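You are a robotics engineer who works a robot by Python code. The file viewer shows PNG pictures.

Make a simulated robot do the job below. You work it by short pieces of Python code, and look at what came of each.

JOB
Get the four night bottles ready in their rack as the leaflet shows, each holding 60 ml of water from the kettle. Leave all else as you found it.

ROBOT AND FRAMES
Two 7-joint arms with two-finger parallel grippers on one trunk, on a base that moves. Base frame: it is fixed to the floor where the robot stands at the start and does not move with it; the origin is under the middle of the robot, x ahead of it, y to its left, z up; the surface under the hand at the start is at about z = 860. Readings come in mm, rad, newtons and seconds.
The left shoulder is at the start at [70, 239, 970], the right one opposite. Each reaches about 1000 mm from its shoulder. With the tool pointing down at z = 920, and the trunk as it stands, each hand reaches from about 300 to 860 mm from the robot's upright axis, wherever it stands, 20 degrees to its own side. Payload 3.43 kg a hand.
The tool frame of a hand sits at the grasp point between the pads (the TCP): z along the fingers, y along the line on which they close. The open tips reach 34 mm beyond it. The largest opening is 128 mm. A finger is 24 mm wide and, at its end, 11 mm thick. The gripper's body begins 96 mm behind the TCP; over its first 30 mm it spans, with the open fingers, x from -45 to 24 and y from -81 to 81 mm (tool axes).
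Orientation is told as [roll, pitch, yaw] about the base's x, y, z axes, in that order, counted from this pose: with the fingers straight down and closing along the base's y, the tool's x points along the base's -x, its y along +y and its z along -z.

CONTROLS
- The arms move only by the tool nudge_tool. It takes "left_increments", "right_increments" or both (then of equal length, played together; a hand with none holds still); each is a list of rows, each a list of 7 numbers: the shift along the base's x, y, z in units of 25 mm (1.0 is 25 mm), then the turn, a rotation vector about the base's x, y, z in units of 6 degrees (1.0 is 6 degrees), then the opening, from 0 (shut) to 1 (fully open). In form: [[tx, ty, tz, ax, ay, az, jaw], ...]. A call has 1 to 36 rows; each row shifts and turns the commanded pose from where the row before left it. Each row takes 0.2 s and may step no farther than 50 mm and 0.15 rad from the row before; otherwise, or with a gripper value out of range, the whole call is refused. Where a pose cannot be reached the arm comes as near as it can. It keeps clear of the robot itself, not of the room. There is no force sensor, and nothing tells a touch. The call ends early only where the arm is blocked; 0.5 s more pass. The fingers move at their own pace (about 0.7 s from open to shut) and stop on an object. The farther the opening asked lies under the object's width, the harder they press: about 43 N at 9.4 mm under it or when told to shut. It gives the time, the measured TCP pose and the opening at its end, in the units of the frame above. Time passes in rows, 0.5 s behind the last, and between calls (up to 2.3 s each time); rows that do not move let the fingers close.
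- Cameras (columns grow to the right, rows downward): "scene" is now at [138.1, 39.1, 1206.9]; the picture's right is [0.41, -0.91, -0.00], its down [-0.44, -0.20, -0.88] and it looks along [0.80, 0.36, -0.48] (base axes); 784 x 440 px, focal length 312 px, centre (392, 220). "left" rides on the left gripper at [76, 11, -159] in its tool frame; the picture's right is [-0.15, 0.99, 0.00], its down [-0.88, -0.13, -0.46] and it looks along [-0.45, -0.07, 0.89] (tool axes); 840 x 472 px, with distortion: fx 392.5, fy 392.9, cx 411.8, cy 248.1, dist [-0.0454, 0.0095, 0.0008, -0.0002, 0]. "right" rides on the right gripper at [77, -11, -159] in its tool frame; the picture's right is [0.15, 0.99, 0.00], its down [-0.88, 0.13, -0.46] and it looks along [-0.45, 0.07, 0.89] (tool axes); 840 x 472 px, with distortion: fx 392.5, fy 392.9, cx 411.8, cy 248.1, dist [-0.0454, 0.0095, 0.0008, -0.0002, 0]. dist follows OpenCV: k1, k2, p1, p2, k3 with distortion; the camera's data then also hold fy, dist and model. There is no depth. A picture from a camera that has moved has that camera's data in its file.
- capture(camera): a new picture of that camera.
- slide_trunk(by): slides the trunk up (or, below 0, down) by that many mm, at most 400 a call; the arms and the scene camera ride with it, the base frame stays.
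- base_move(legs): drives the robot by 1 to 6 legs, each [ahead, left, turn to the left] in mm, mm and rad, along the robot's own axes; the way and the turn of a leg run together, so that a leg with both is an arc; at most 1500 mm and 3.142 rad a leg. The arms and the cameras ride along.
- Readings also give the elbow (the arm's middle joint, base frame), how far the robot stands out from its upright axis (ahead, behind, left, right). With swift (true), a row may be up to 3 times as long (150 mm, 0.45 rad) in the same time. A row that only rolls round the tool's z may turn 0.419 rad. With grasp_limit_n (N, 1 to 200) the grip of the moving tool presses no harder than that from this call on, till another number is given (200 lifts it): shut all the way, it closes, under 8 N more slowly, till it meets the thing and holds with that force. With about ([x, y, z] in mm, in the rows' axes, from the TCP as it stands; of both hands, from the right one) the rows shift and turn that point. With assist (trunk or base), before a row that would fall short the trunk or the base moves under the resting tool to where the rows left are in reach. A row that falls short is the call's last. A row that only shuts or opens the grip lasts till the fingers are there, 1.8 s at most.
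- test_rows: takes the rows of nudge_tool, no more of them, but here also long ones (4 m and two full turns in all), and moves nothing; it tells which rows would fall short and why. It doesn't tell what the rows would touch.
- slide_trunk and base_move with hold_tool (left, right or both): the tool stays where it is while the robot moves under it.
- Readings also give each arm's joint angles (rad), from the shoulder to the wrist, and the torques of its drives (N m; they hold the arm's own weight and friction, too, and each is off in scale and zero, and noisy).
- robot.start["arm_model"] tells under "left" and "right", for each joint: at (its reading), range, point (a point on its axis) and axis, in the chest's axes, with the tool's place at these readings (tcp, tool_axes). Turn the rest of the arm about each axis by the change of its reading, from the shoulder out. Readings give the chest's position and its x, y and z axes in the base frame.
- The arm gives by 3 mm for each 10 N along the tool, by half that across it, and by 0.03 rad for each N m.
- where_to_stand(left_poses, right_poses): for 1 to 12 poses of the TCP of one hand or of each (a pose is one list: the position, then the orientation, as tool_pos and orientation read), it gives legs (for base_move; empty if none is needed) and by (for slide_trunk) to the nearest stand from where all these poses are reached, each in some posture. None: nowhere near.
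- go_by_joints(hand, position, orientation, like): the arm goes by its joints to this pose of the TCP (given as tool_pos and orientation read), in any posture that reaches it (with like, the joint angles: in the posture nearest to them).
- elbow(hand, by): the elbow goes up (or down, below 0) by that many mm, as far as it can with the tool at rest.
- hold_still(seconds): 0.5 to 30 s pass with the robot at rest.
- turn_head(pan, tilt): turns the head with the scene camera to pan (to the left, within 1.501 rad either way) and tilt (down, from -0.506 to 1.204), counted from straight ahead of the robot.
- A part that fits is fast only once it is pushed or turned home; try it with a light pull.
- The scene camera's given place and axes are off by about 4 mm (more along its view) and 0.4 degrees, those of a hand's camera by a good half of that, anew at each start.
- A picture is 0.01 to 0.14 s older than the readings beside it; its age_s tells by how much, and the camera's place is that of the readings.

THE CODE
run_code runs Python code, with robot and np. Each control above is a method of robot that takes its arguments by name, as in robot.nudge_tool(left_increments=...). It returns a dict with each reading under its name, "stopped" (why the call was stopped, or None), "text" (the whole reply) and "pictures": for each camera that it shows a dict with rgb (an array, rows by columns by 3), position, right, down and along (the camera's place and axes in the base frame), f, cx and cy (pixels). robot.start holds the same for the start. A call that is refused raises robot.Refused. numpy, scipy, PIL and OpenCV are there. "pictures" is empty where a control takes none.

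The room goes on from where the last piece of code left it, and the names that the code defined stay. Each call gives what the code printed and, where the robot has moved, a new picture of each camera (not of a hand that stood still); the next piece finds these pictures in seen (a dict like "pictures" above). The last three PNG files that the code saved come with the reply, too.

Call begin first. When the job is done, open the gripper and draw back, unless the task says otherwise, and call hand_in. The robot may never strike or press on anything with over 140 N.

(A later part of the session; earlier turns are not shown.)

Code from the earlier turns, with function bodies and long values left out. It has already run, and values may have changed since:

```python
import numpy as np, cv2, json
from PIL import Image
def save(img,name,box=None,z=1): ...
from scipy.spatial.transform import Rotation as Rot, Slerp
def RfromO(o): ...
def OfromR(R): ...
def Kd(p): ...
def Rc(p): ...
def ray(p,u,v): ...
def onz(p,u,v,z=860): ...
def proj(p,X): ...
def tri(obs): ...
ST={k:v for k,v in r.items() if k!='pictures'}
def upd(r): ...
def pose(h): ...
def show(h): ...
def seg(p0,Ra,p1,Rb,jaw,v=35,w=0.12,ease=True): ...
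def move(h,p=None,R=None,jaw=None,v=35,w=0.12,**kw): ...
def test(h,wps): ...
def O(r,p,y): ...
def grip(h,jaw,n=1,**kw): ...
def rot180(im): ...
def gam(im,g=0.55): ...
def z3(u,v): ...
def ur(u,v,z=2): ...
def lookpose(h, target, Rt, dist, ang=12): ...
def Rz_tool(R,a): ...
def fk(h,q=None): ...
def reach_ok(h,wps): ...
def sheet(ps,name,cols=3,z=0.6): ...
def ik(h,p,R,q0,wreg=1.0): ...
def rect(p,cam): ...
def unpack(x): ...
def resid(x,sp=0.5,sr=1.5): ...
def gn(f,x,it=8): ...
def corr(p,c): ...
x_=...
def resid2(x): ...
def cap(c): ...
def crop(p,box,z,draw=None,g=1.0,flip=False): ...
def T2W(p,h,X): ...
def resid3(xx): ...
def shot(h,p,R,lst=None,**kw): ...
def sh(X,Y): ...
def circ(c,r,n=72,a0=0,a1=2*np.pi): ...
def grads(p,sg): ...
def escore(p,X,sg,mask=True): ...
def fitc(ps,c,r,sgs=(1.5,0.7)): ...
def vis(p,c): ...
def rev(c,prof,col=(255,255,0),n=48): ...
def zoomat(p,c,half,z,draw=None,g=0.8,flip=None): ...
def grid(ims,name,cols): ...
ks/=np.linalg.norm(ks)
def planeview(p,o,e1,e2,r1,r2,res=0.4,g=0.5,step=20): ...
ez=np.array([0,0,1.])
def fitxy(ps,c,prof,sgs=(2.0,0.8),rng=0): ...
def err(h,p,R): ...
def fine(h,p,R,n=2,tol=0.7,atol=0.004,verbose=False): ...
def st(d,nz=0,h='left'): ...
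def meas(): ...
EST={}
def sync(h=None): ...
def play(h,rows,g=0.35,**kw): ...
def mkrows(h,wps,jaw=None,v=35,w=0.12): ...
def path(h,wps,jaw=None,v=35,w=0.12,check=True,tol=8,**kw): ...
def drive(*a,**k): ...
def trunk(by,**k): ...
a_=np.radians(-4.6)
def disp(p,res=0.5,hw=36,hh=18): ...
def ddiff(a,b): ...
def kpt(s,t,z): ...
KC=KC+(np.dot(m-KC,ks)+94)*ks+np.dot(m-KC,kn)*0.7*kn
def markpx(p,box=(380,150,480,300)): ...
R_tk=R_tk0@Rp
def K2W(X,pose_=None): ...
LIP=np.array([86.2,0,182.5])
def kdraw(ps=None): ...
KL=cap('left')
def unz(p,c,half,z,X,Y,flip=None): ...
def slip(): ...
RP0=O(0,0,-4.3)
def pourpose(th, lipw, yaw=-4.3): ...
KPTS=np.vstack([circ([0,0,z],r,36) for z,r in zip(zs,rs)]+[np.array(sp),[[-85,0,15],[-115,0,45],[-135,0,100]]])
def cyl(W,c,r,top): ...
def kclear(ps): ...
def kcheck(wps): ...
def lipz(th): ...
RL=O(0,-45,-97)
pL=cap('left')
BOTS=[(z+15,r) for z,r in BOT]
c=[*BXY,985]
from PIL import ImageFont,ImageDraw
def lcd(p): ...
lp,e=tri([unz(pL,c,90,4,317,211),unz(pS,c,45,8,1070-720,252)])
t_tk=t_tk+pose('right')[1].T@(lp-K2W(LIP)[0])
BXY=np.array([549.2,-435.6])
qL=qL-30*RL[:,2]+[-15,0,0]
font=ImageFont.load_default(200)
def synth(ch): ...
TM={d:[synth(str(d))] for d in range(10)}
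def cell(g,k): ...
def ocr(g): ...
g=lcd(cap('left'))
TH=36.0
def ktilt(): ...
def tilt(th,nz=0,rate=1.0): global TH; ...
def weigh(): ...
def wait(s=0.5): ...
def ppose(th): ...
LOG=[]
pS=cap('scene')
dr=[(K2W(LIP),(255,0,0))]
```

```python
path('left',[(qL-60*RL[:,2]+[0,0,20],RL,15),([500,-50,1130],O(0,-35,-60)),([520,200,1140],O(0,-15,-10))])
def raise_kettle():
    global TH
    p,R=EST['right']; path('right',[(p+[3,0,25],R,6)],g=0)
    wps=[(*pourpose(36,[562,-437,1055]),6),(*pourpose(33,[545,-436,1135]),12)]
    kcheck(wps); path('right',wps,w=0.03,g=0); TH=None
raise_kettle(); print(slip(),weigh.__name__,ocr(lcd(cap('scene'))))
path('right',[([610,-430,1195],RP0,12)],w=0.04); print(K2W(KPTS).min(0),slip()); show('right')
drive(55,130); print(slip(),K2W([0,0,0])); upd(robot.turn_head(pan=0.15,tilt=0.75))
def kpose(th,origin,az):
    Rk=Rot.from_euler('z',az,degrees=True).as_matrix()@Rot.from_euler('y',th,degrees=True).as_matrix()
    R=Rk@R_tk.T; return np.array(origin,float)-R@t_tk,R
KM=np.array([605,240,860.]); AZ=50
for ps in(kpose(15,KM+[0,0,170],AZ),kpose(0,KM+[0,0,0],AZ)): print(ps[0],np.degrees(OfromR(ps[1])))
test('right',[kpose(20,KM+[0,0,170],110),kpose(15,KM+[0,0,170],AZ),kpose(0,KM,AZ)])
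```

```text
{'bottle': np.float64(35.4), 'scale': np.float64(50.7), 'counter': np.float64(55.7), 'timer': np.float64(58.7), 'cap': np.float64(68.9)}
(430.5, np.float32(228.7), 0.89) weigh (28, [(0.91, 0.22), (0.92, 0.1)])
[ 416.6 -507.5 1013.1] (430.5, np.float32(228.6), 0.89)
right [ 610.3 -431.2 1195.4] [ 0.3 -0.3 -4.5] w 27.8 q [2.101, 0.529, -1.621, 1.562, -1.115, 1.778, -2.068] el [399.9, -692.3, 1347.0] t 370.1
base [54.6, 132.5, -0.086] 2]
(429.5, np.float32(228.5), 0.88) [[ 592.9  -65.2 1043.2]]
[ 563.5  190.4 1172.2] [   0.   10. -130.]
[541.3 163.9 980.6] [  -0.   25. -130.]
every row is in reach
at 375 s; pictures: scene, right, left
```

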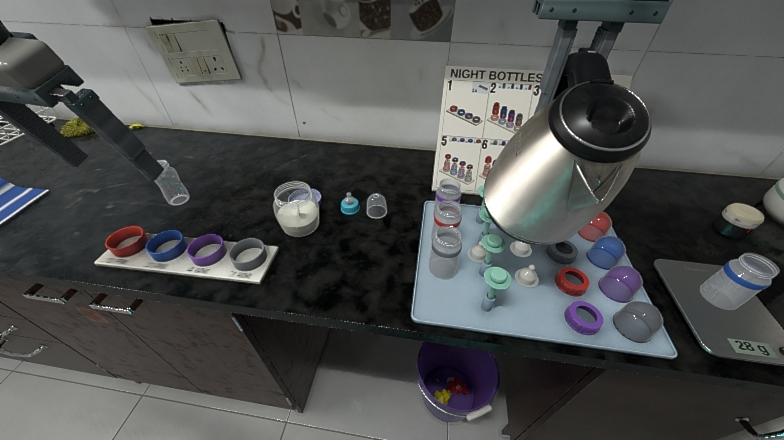

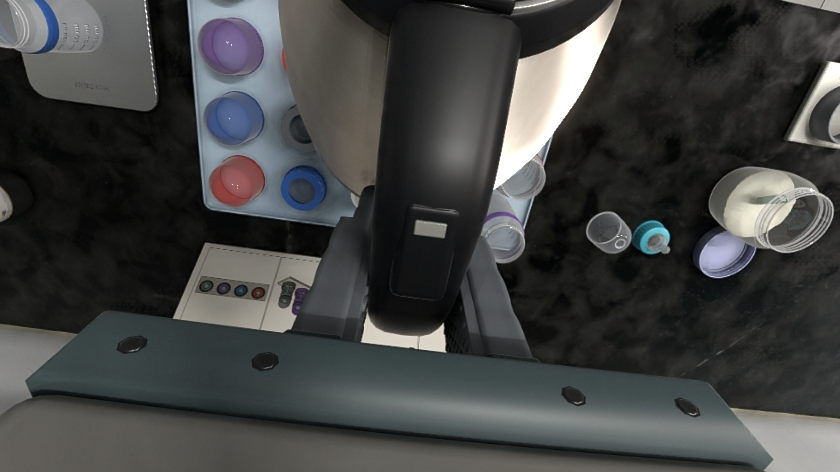

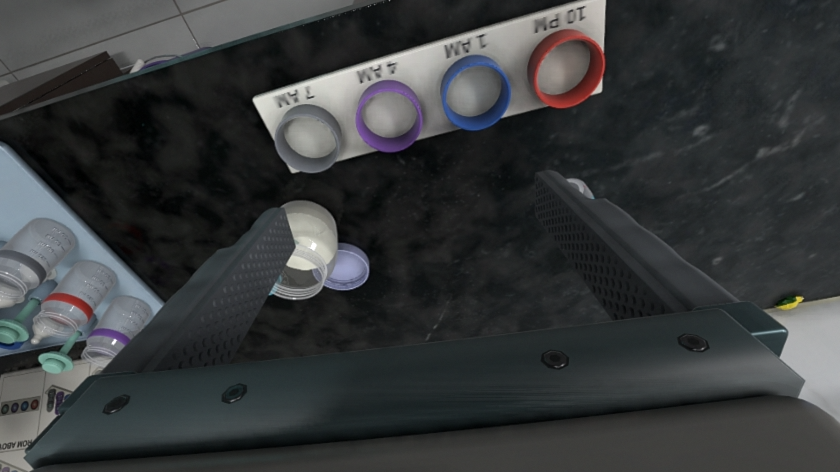

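```python
KM=np.array([595,235,860.]); AZ=50
path('right',[(*kpose(22,[620,120,1040],115),12),(*kpose(12,KM+[0,0,165],AZ),12),(*kpose(-1,KM+[0,0,120],AZ),10),(*kpose(-1,KM+[0,0,15],AZ),10)],w=0.06); show('right'); print(slip())
pS=cap('scene'); cc=K2W([0,0,100])[0]
save(zoomat(pS,cc,100,5,kdraw(),0.7),'a.png'); print(K2W(circ([0,0,0],72,8))[:,2],ST['right_joint torques'])
```

```text
right [529.2 157.  992.9] [  -0.2   25.3 -130.1] w 27.8 q [2.349, 0.117, -2.251, 2.222, -1.703, 0.471, 1.176] el [422.6, -162.3, 1441.7] t 389.4
(429.5, np.float32(227.9), 0.9)
[873.1 873.1 873.  872.7 872.4 872.4 872.6 872.9 873.1] [36.58, 6.54, 11.32, -5.23, -1.02, -0.79, -0.07]
at 389 s; pictures: scene, right, a.png
```

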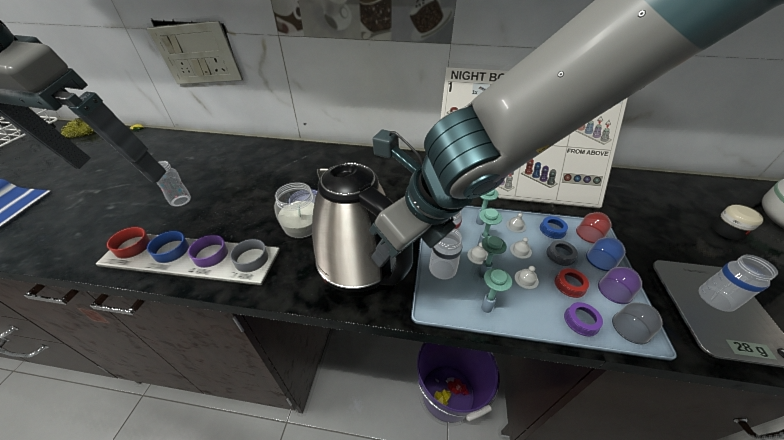

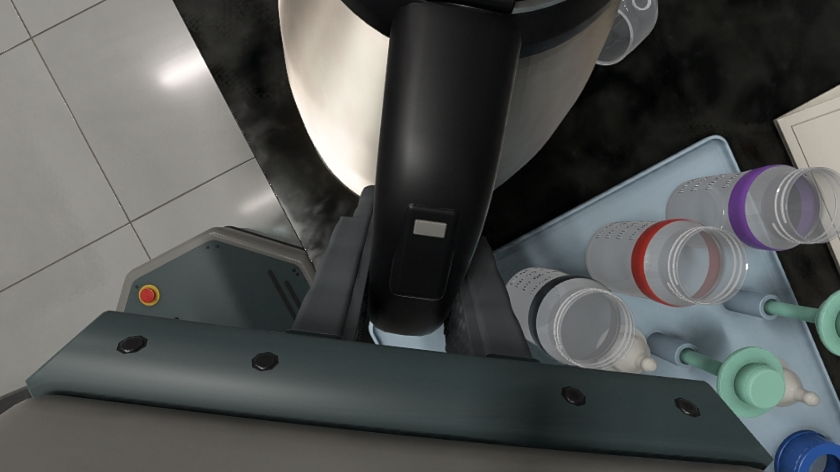

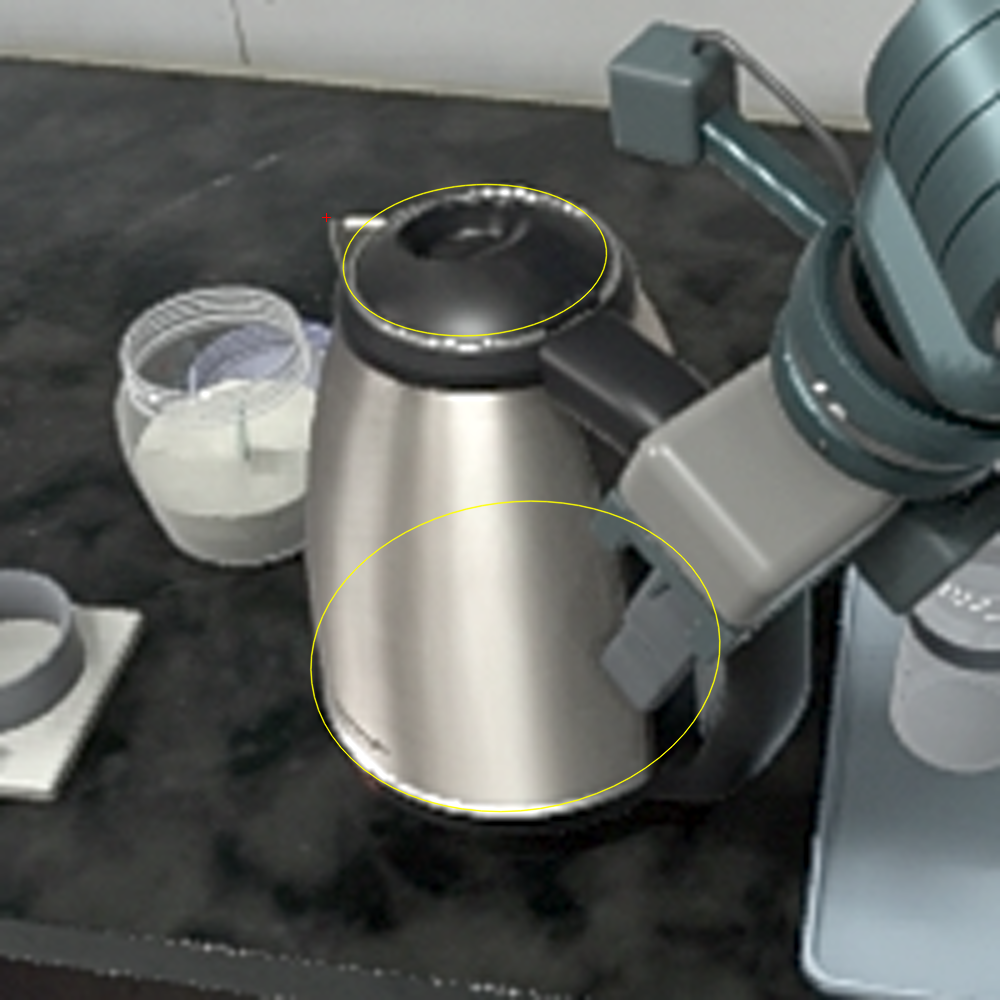

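```python
def tq(h='right'): return np.array(ST[h+'_joint torques'])
def fz(h,dt):
    pts,axs,t,Rt=fk(h); c_=K2W([0,0,60])[0] if h=='right' and HOLDK else t
    J=np.array([np.cross(axs[i],c_-pts[i])[2] for i in range(7)])/1000
    return float(np.dot(J,dt)/np.dot(J,J))
HOLDK=True
t0=tq()
for i in range(10):
    play('right',[[0,0,-1/25,0,0,0,0]]*2+[[0]*7],g=0); print(EST['right'][0],pose('right')[0],tq(),round(fz('right',tq()-t0),1),slip()[1])
    if fz('right',tq()-t0)<-13: break
```

```text
[529.4 156.8 991.2] [530.5 156.  992. ] [35.5  7.8 11.2 -5.3 -0.9 -0.8  0. ] -0.4 227.9
[529.4 156.8 989.2] [530.6 156.8 989.5] [35.4  8.4 11.1 -5.4 -1.1 -0.7  0. ] -0.2 227.9
[529.4 156.8 987.2] [529.8 156.5 987.7] [35.4  8.1 11.7 -5.3 -0.9 -0.8 -0. ] -0.1 227.9
[529.4 156.8 985.2] [529.9 156.5 985.5] [35.4  7.  11.5 -4.9 -0.9 -0.8 -0. ] -1.0 227.9
[529.4 156.8 983.2] [530.  156.  983.6] [35.3  7.5 11.7 -4.9 -1.  -0.8  0. ] -0.7 227.9
[529.4 156.8 981.2] [528.7 155.9 983. ] [35.1  6.7 10.7 -4.4 -1.  -0.8 -0. ] -2.2 227.9
[529.4 156.8 979.2] [530.7 156.2 980.7] [33.7  5.4 10.8 -4.8 -0.9 -0.8 -0.1] -4.1 227.9
[529.4 156.8 977.2] [530.3 156.7 980.5] [31.9  4.1  9.5 -3.7 -0.4 -0.7 -0.1] -8.1 227.8
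[529.4 156.8 975.2] [531.  157.  980.7] [26.7  3.4  6.3 -1.8 -0.4 -0.3  0. ] -16.9 227.8
at 402 s; pictures: scene, right
```

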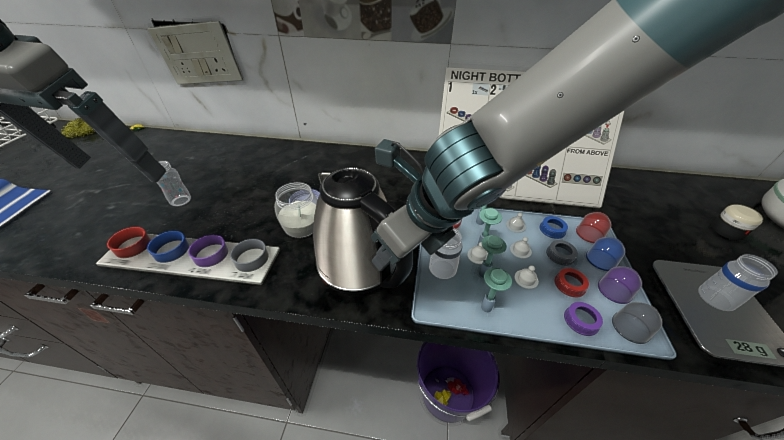

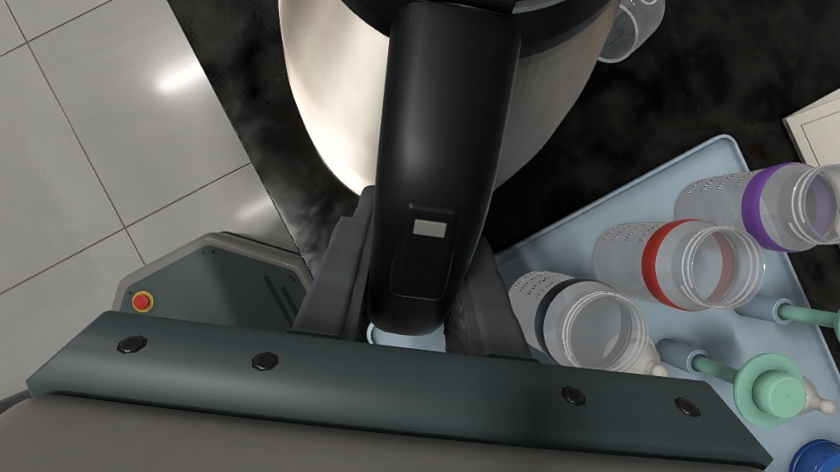

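```python
play('right',[[0,0,0,0,0,0,w/128] for w in(18,21,24,27,30,34,40,50,60,60)],g=0); wait(1); sync('right'); show('right'); print(tq())
HOLDK=False
p,R=EST['right']; path('right',[(p-45*R[:,2]+[0,0,5],R,10)]); wait(); KR=cap('right')
RLk=O(0,-50,-52); qL=lookpose('left',[555,190,960],RLk,385,12); print(qL)
path('left',[([480,450,1120],O(0,-40,-40)),(qL,RLk,15)]); wait(); show('left')
KL=cap('left'); KS=cap('scene')
x_=fitxy([KL,KS,KR],KM,[(1069,41.1),(884.4,80.2)],rng=5); print(x_)
KC=np.array([*x_,860]); 
for nm,p in(('L',KL),('S',KS),('R',KR)): print(nm,fitxy([p],KC,[(1069,41.1),(884.4,80.2)]))
a_=np.radians(AZ); ks=np.array([np.cos(a_),np.sin(a_),0]); kn=np.cross(ez,ks)
hl=np.array([kpt(-45,0,206),kpt(-80,0,204),kpt(-94,0,199),kpt(-125,0,170),kpt(-135,0,130),kpt(-130,0,85),kpt(-113,0,45)])
dr=[(kpt(86.2,0,182.5)[None],(255,0,0)),(circ(KC+[0,0,209],41),(255,255,0)),(circ(KC+[0,0,24.4],80.2),(255,255,0)),(hl,(0,255,0))]
grid([crop(KR,(230,0,630,380),2,dr,0.5)[:750,:700],planeview(KL,KC,ks,ez,(110,-170),(-30,270),0.4,0.5)[:750,:700]],'a.png',2)
```

```text
right [529.7 154.6 979. ] [  -0.3   25.8 -130.1] w 60.3 q [2.316, 0.117, -2.264, 2.232, -1.801, 0.471, 1.246] el [431.1, -165.6, 1430.7] t 406.8
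[26.6  2.5  6.3 -2.7 -0.1 -0.2  0. ]
[ 442.1  316.6 1096.8]
Traceback (most recent call last):
  File "code59", line 6, in <module>
    path('left',[([480,450,1120],O(0,-40,-40)),(qL,RLk,15)]); wait(); show('left')
    ~~~~^^^^^^^^^^^^^^^^^^^^^^^^^^^^^^^^^^^^^^^^^^^^^^^^^^^^
  File "code36", line 31, in path
    if 'every row is in reach' not in t['text']: raise RuntimeError(t['text'])
                                                 ^^^^^^^^^^^^^^^^^^^^^^^^^^^^^
RuntimeError: left hand would fall short: row 2 (row 2: joint 4 at its end (1 is at the shoulder); short by 128.0 mm and 0.244 rad; the last pose is in reach with the trunk moved by -150.0 mm; with assist the robot looks for a place from which the rows are in reach)
at 409 s; pictures: scene, right
```

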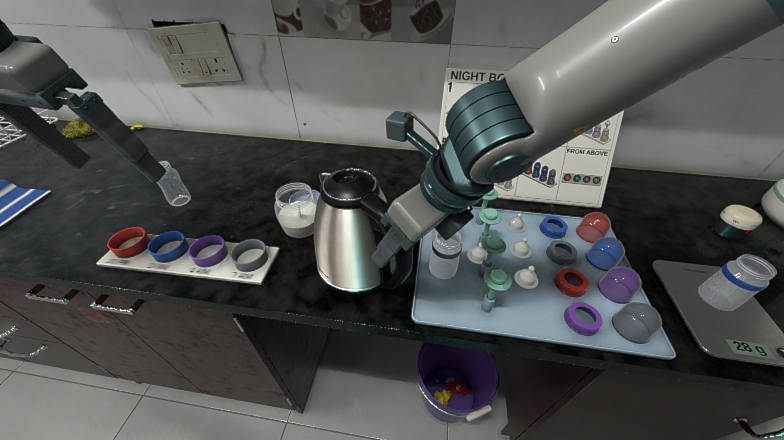

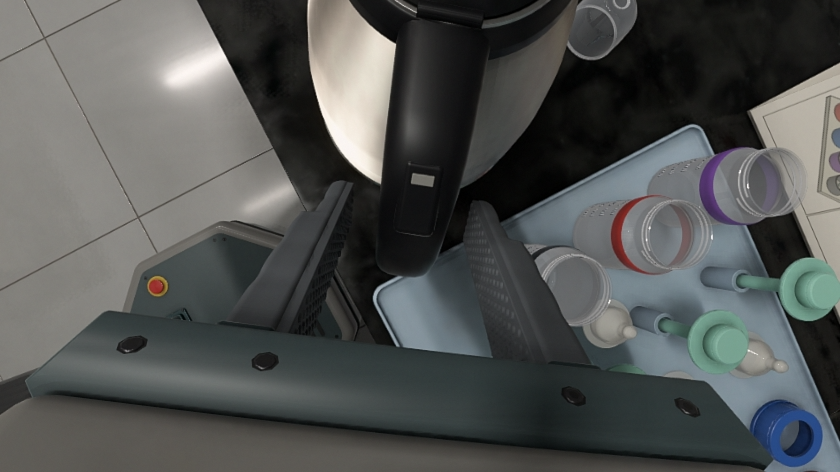

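```python
RLk=O(0,-52,-72); qL=lookpose('left',[550,185,950],RLk,400,12); print(qL)
path('left',[(qL,RLk,15)]); wait(); show('left')
KL=cap('left'); KS=cap('scene')
x_=fitxy([KL,KS,KR],KM,[(1069,41.1),(884.4,80.2)],rng=5); print(x_)
KC=np.array([*x_,860]); 
for nm,p in(('L',KL),('S',KS),('R',KR)): print(nm,fitxy([p],KC,[(1069,41.1),(884.4,80.2)]))
m=onz(KR,422.5,180.5,1058.9); print('mark',m,np.linalg.norm((m-KC)[:2]),np.degrees(np.arctan2(*(KC-m)[1::-1])))
a_=np.radians(AZ); ks=np.array([np.cos(a_),np.sin(a_),0]); kn=np.cross(ez,ks)
hl=np.array([kpt(-45,0,206),kpt(-80,0,204),kpt(-94,0,199),kpt(-125,0,170),kpt(-135,0,130),kpt(-130,0,85),kpt(-113,0,45)])
dr=[(kpt(86.2,0,182.5)[None],(255,0,0)),(circ(KC+[0,0,209],41),(255,255,0)),(circ(KC+[0,0,24.4],80.2),(255,255,0)),(hl,(0,255,0))]
grid([crop(KR,(250,0,650,380),2,dr,0.5)[:750,:700],planeview(KL,KC,ks,ez,(110,-170),(-30,270),0.4,0.5)[:750,:700]],'a.png',2)
```

```text
[ 481.6  359.9 1087.3]
left [ 479.9  357.4 1086.6] [ -0.3 -52.3 -71.6] w 127.6 q [2.107, 1.566, -1.801, 2.44, 2.093, -0.894, -0.353] el [210.7, 788.6, 1158.8] t 413.8
[592.7 229.7]
L [592.6 229.9]
S [587.8 228.6]
R [592.7 229.8]
mark [ 530.8  158.4 1058.9] 94.54184159691651 49.03102455144297
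at 414 s; pictures: scene, left, a.png
```

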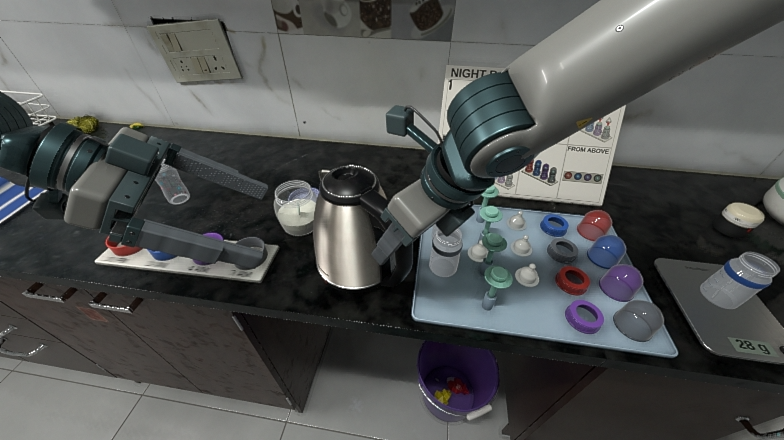

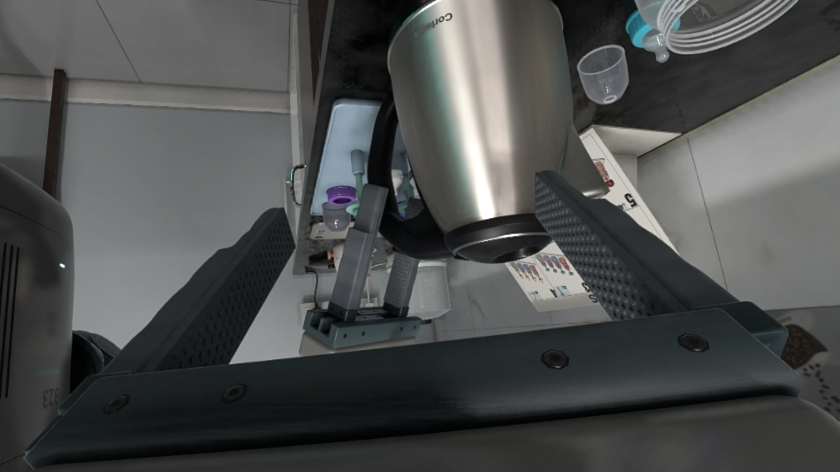

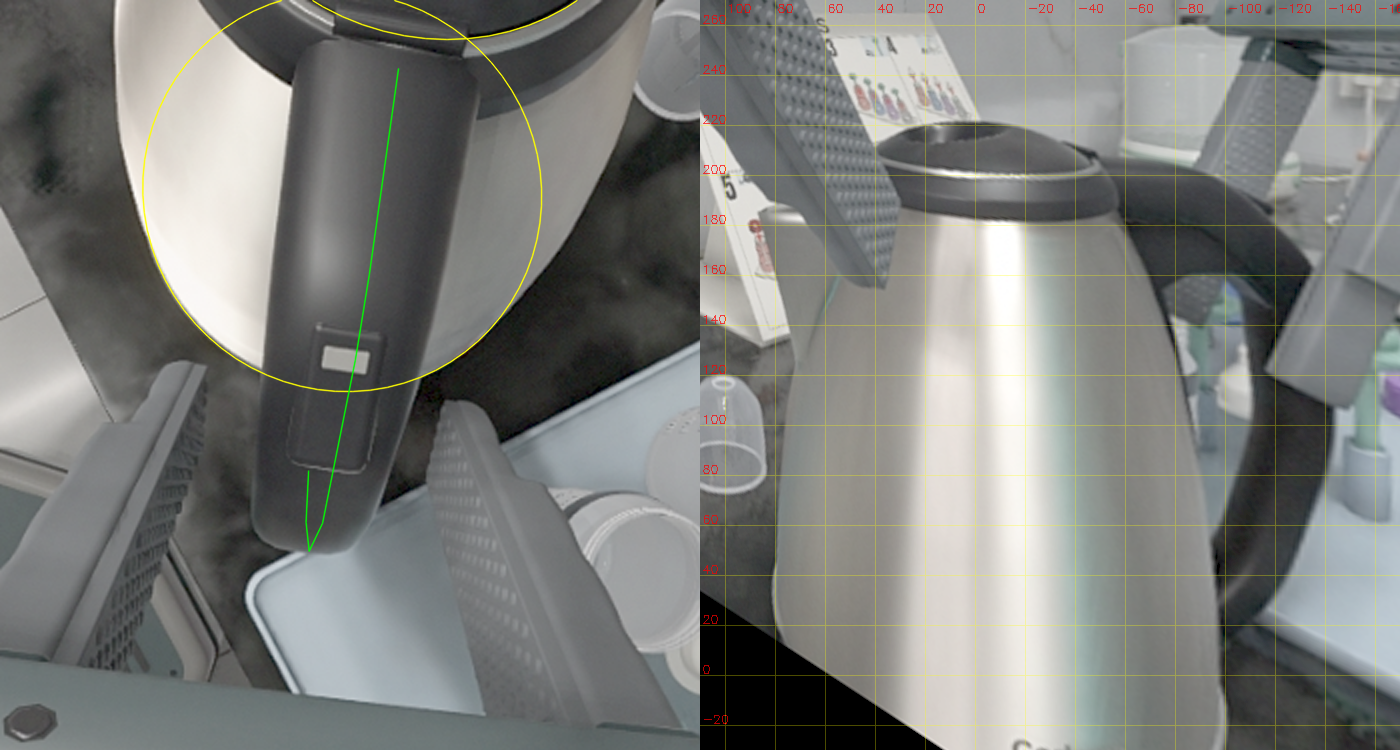

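```python
GRIP1=(R_tk.copy(),t_tk.copy())
a_=np.radians(49.0); ks=np.array([np.cos(a_),np.sin(a_),0]); kn=np.cross(ez,ks)
def kgrip(alpha,corner):
    al=np.radians(alpha); tz=np.sin(al)*ks-np.cos(al)*ez; tx=np.cos(al)*ks+np.sin(al)*ez
    return kpt(corner[0],0,corner[1])-12*tx-34*tz,np.c_[tx,np.cross(tz,tx),tz]
PG3,RK3=kgrip(30,(-79.5,36)); tz=RK3[:,2]; print(PG3)
path('right',[(PG3-75*tz,RK3,10),(PG3-15*tz,RK3,10)],w=0.05); t0=tq(); a=cap('left')
path('right',[(PG3,RK3,4)]); show('right'); print(tq()-t0); b_=cap('left')
grid([planeview(p,KC,ks,ez,(40,-220),(-30,290),0.4,0.5) for p in(a,b_)],'a.png',2)
```

```text
[522.6 149.1 919.4]
right [524.  150.9 917.6] [   0.2   29.9 -131. ] w 60.3 q [2.075, 0.192, -2.197, 2.304, -2.211, 0.698, 1.506] el [480.8, -199.1, 1339.9] t 418.5
[ 1.5 -1.   0.8 -0.2 -0.  -0.2 -0. ]
at 419 s; pictures: scene, right, a.png
```

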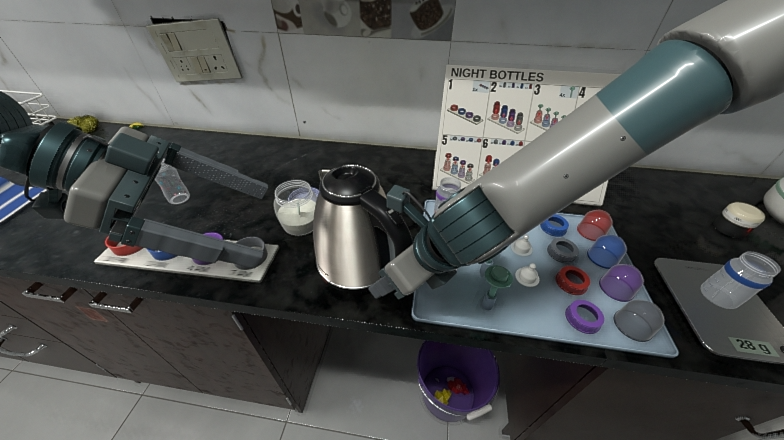

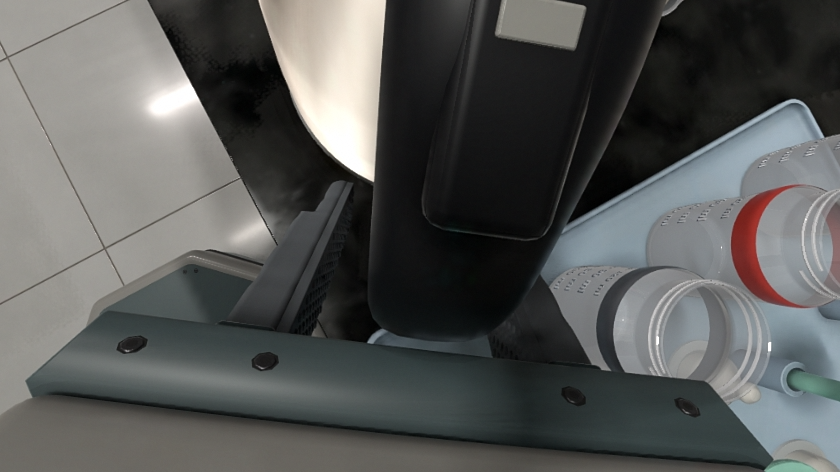

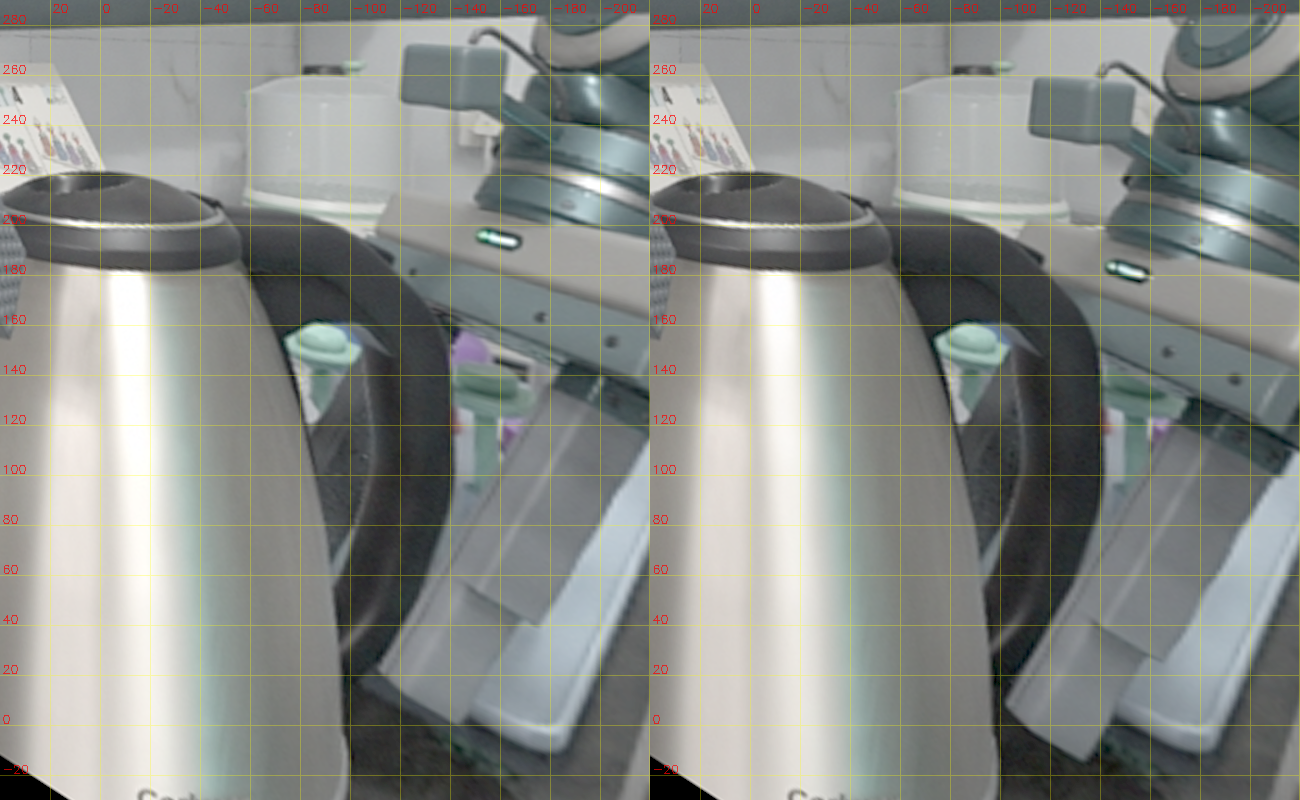

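```python
grip('right',40/128,2); grip('right',0,3); show('right'); t0=tq(); g0_=cap('right'); P3=pose('right'); E3=EST['right']
def swend(p=None):
    # row of the rocker's lower edge in the right hand's picture
    p=p or cap('right'); g=cv2.GaussianBlur(p['rgb'].astype(np.float32).mean(2),(0,0),1.0)
    return p,g
ims=[g0_]
for i in range(4):
    play('right',[[0,0,1.5/25,0,0,0,0]]*5+[[0]*7],g=0); HOLDK=False; print(pose('right')[0],tq()-t0,ST['right_grip_width']); ims.append(cap('right'))
KL2=cap('left')
grid([crop(p,(330,0,690,360),1,None,0.5) for p in ims],'a.png',5)
grid([planeview(p,KC,ks,ez,(100,-200),(-30,290),0.4,0.5) for p in(b_,KL2)],'b.png',2)
```

```text
right [522.9 149.5 918.9] [   0.1   29.9 -131. ] w 25.5 q [2.075, 0.19, -2.197, 2.304, -2.208, 0.696, 1.504] el [480.8, -199.1, 1339.9] t 420.3
[523.5 150.8 923. ] [ 4.1  1.6  3.2 -1.5 -0.4  0.1 -0. ] 25.5
[522.9 149.5 931.9] [ 6.9  3.6  5.7 -2.8 -1.3  0.1  0.1] 25.5
[522.1 149.7 938.9] [ 7.9  4.3  6.  -4.2 -1.3 -0.1  0.1] 25.5
[522.5 150.1 948. ] [ 6.6  3.8  5.5 -4.  -1.3  0.1 -0. ] 25.5
at 428 s; pictures: scene, right, a.png, b.png
```

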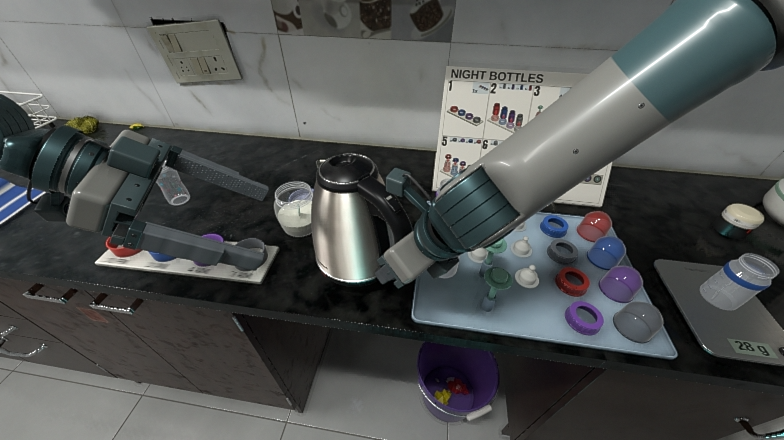

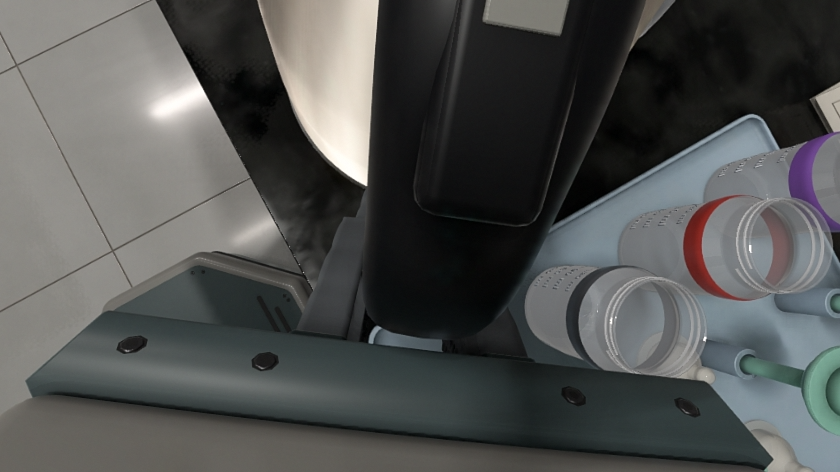

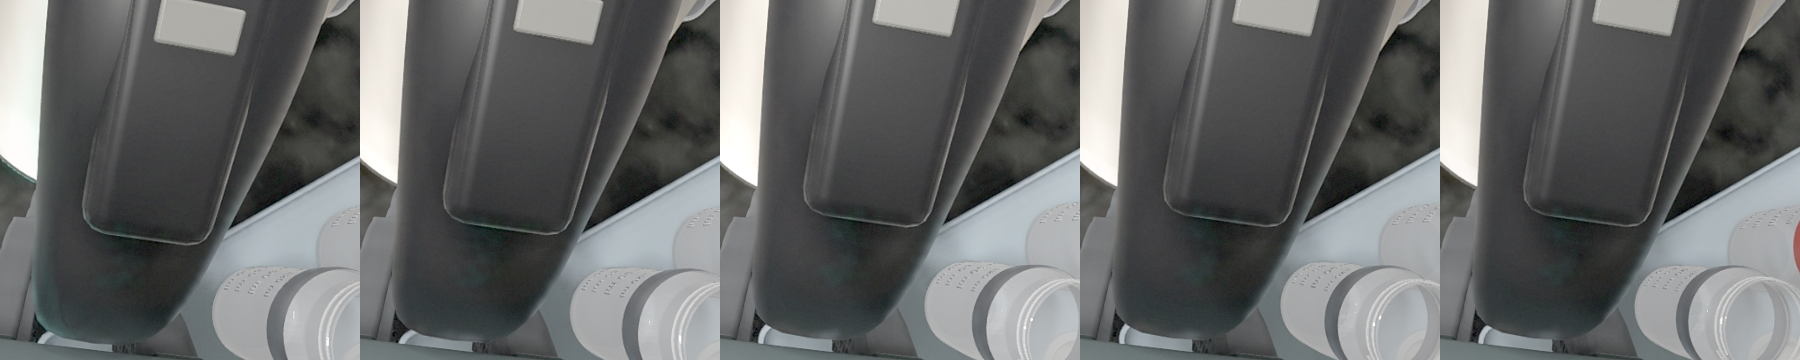

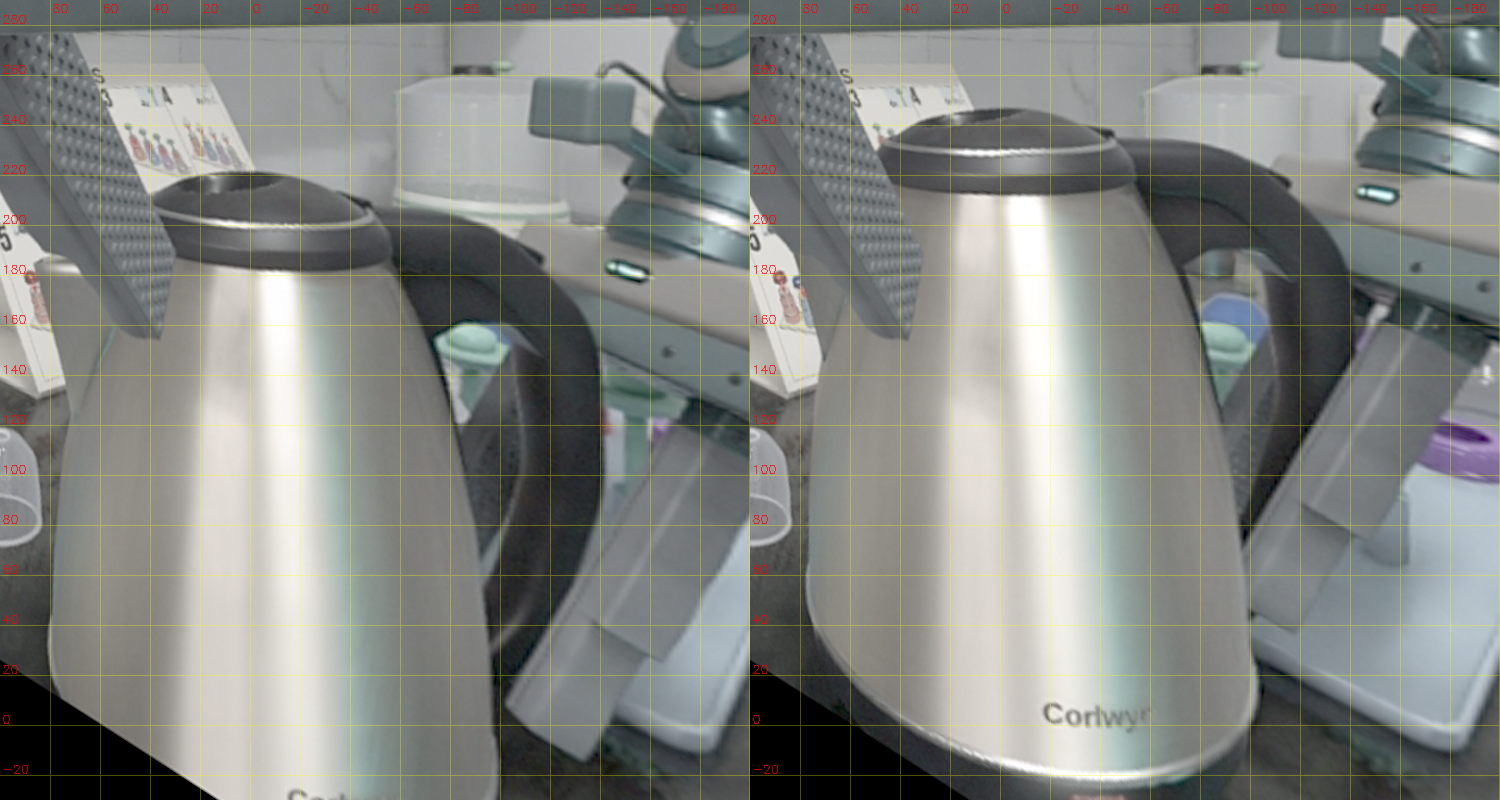

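```python
Rk_w=np.c_[ks,kn,ez]; R_tk0=RK3.T@Rk_w; t_tk0=RK3.T@(KC-PG3)
piv=np.array([-121,0,105.]); Rp=Rot.from_euler('y',1.7,degrees=True).as_matrix()
R_tk=R_tk0@Rp; t_tk=t_tk0+R_tk0@(piv-Rp@piv); HOLDK=True
def slip(p=None):
    p=p or cap('right'); g=p['rgb'][:110,510:535].astype(float).mean((1,2)); d=g[:-1]-g[1:]; i=int(d.argmax())
    j=np.arange(max(i-2,0),min(i+3,len(d))); w=np.maximum(d[j],0)
    return round(float((j*w).sum()/w.sum()),1),round(float(d[i]))
print([slip(p) for p in ims])
path('left',[([540,560,1140],O(0,-15,-10),25)])
sync('right')
path('right',[(*kpose(3,[*KC[:2],980],49),12),(*kpose(12,[600,200,1035],60),10),(*kpose(22,[620,120,1050],115),12),(*kpose(30,[620,-70,1055],175.7),12)],w=0.06); show('right'); print(slip(),K2W(KPTS).min(0),pose('right')[0]-236*pose('right')[1][:,2])
drive(30,-230); print(slip(),K2W(LIP)); upd(robot.turn_head(pan=-0.45,tilt=0.75))
def ppose(th): return pourpose(th,[BXY[0]+7,BXY[1]-0.5,lipz(th)])
test('right',[pourpose(33,[545,-436,1135])]+[ppose(th) for th in(36,45,55,65,75,85)])
```

```text
[(46.3, 20), (35.9, 19), (28.2, 22), (28.1, 20), (27.3, 20)]
right [ 681.8  -71.8 1159.1] [ 0.2  1.8 -4.3] w 25.5 q [2.046, 0.468, -1.696, 1.4, -1.141, 1.745, -2.204] el [444.7, -307.5, 1334.8] t 445.5
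(26.0, 29) [ 454.8 -146.7 1018.8] [ 689.3  -73.3 1395. ]
base [26.4, -238.2, -0.07] 2]
(26.8, 20) [[ 437.2 -422.  1170.6]]
every row is in reach
at 450 s; pictures: scene, right, left
```

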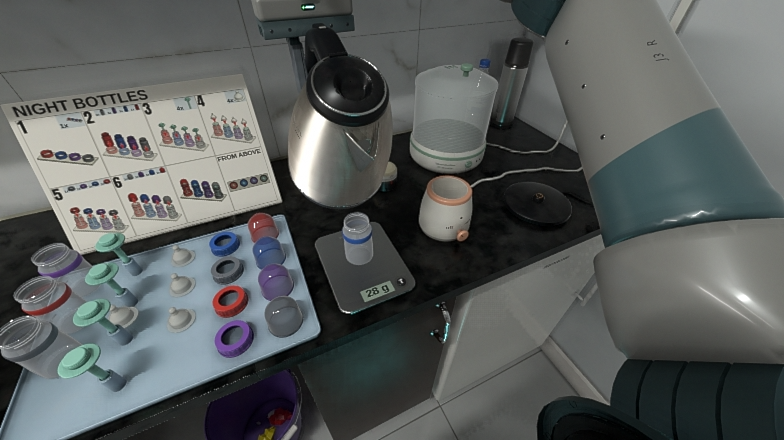

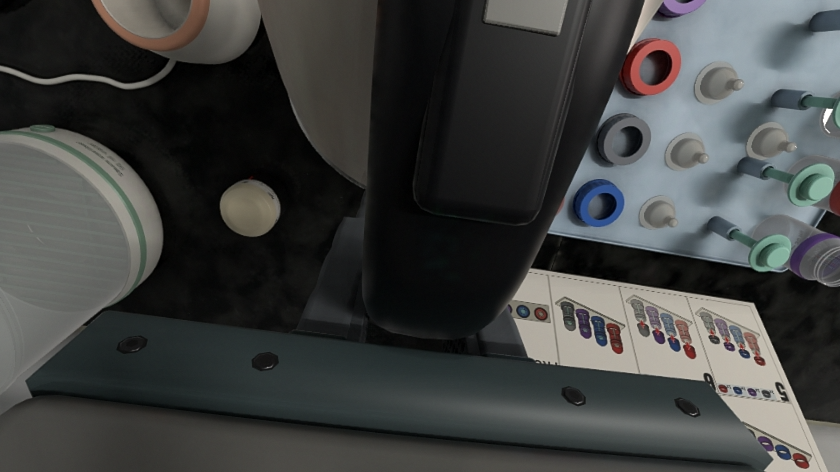

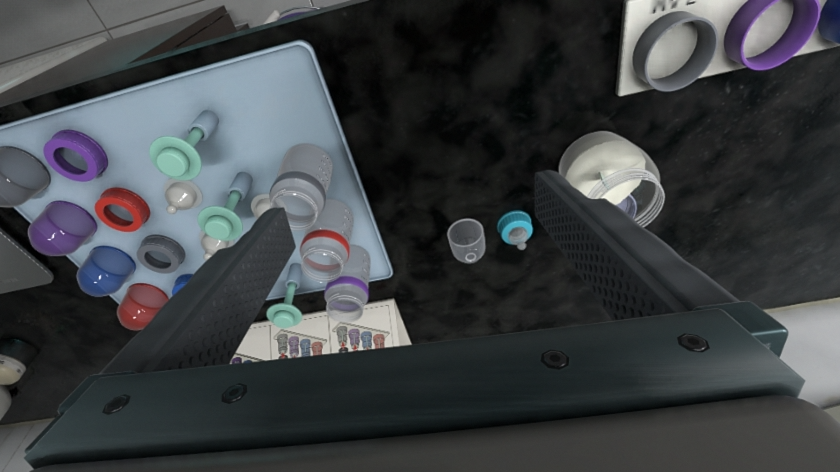

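```python
def lower_kettle(th):
    global TH
    wps=[(*pourpose(36,[545,-436,1135]),15),(*pourpose(42,[560,-437,1050]),10),(*pourpose(th,[BXY[0]+8,BXY[1],1025]),6),(*ppose(th),5)]
    if kcheck(wps)<6: raise RuntimeError('clearance')
    path('right',wps[:3],w=0.04); path('right',wps[3:],w=0.04); TH=th
RL=O(0,-45,-97); QL=np.array([504.4,-308.0,1074.5])
def watch(): path('left',[([500,-100,1130],O(0,-40,-80)),(QL,RL,20)]); wait()
lower_kettle(46); watch()
pL=cap('left'); pS=cap('scene'); print(slip(),weigh(),ktilt())
BXY=fitxy([pL,pS],BXY,BOTS,rng=4); print(BXY)
def lipview(pL,pS,name='a.png'):
    dr=[(K2W(LIP),(255,0,0)),(circ([*BXY,976],21.9),(255,255,0))]
    grid([zoomat(pL,c,90,4,dr),zoomat(pS,c,45,8,dr)],name,2)
lipview(pL,pS)
```

```text
{'bottle': np.float64(13.6), 'scale': np.float64(35.9), 'counter': np.float64(26.8), 'timer': np.float64(47.3), 'cap': np.float64(60.4)}
(26.8, 22) 28 45.97
[ 550.1 -437.2]
at 464 s; pictures: scene, right, left, a.png
```

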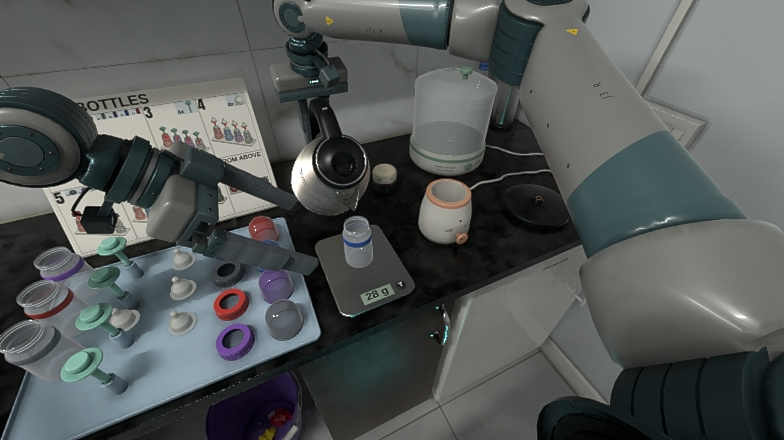

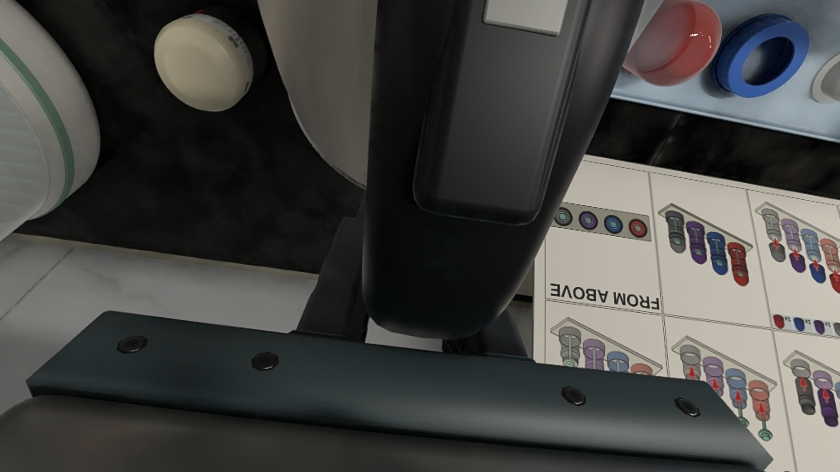

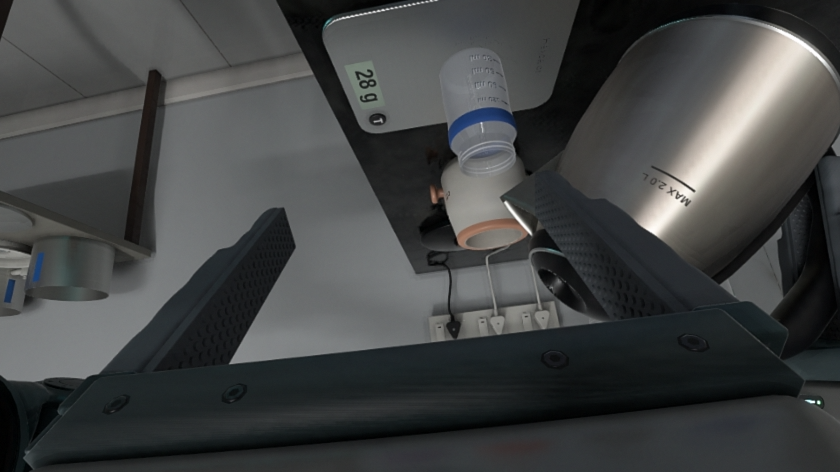

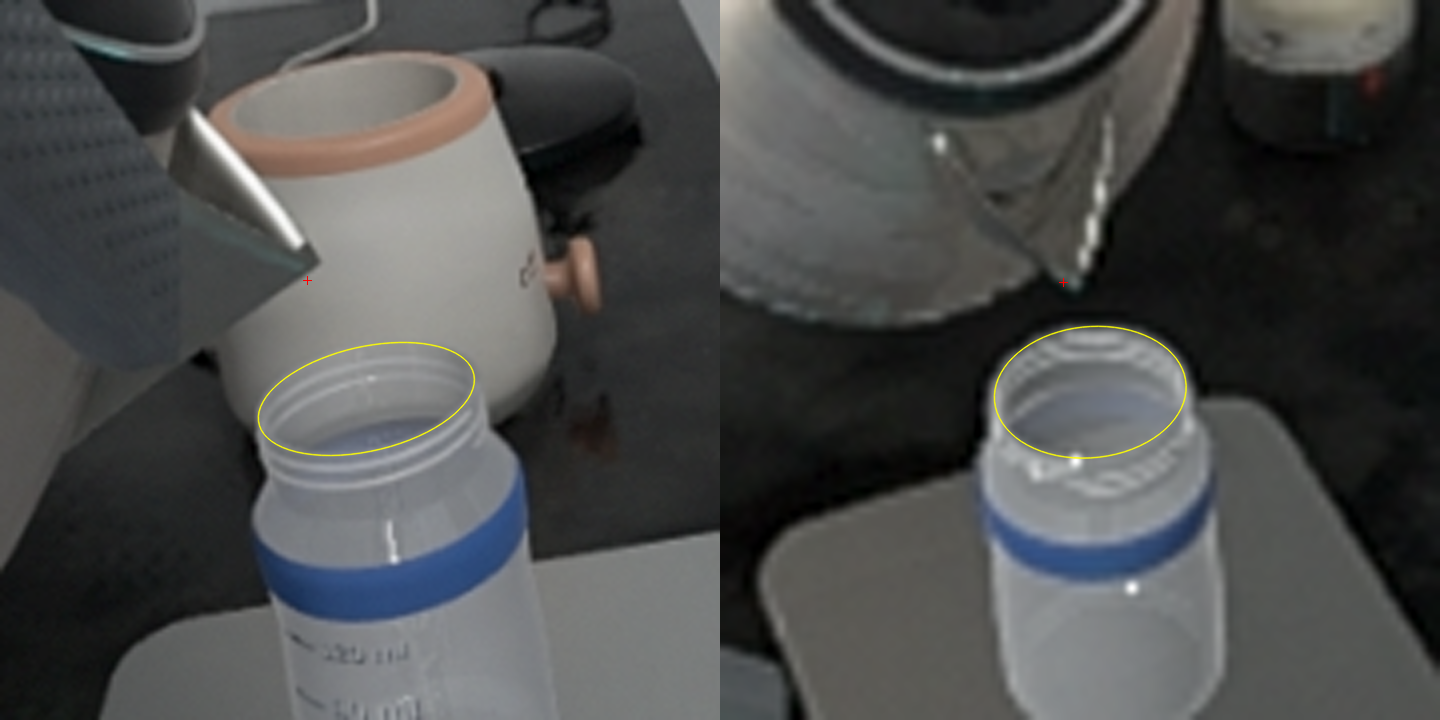

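```python
lp,e=tri([unz(pL,c,90,4,320,263),unz(pS,c,45,8,1074-720,292)]); print(lp,e,lp-K2W(LIP)[0])
t_tk=t_tk+pose('right')[1].T@(lp-K2W(LIP)[0])
def ppose(th): return pourpose(th,[BXY[0]+6,BXY[1]-0.3,lipz(th)])
tilt(48,3,0.5); LOG=[]
while TH<66:
    tilt(TH+0.6,4); w=weigh(); LOG[-1]['s']=slip()
    if w!=28:
        tilt(TH-4,0,2.0); wait(2); weigh(); break
    if LOG[-1]['s'][0]>45: break
for l in LOG[-12:]: print(l['t'],round(l['th'],1),l['kt'],l['w'],l['cf'],l.get('s'))
print(slip(),K2W(LIP))
pS=cap('scene'); dr=[(K2W(LIP),(255,0,0))]
grid([zoomat(LOG[-2]['p'],[*BXY,950],100,3),zoomat(LOG[-1]['p'],[*BXY,950],100,3,dr),zoomat(pS,[*BXY,950],50,6,dr)],'a.png',3)
```

```text
[ 553.5 -437.1 1005.3] [1.4, 1.4] [-3.9 -1.   1.4]
486.1 58.8 59.03 28 [(0.92, 0.27), (0.94, 0.1)] (27.2, 19)
487.2 59.4 59.26 28 [(0.92, 0.26), (0.95, 0.1)] (27.2, 17)
488.3 60.0 60.0 28 [(0.91, 0.26), (0.94, 0.1)] (27.2, 18)
489.4 60.6 60.69 28 [(0.92, 0.27), (0.95, 0.11)] (27.2, 20)
490.5 61.2 61.09 28 [(0.92, 0.26), (0.95, 0.11)] (27.2, 18)
491.6 61.8 61.89 28 [(0.92, 0.27), (0.94, 0.1)] (27.3, 18)
492.7 62.4 62.41 28 [(0.92, 0.27), (0.94, 0.1)] (27.3, 19)
493.8 63.0 63.16 28 [(0.92, 0.26), (0.94, 0.1)] (27.2, 18)
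495.3 63.6 63.56 28 [(0.92, 0.27), (0.94, 0.1)] (27.2, 19)
496.3 64.2 64.24 28 [(0.91, 0.26), (0.94, 0.1)] (27.2, 17)
497.4 64.8 64.65 29 [(0.92, 0.27), (0.91, 0.13)] (27.2, 18)
501.1 60.8 60.81 29 [(0.92, 0.26), (0.92, 0.12)] None
(27.1, 17) [[ 557.1 -436.6  993.4]]
at 502 s; pictures: scene, right, a.png
```

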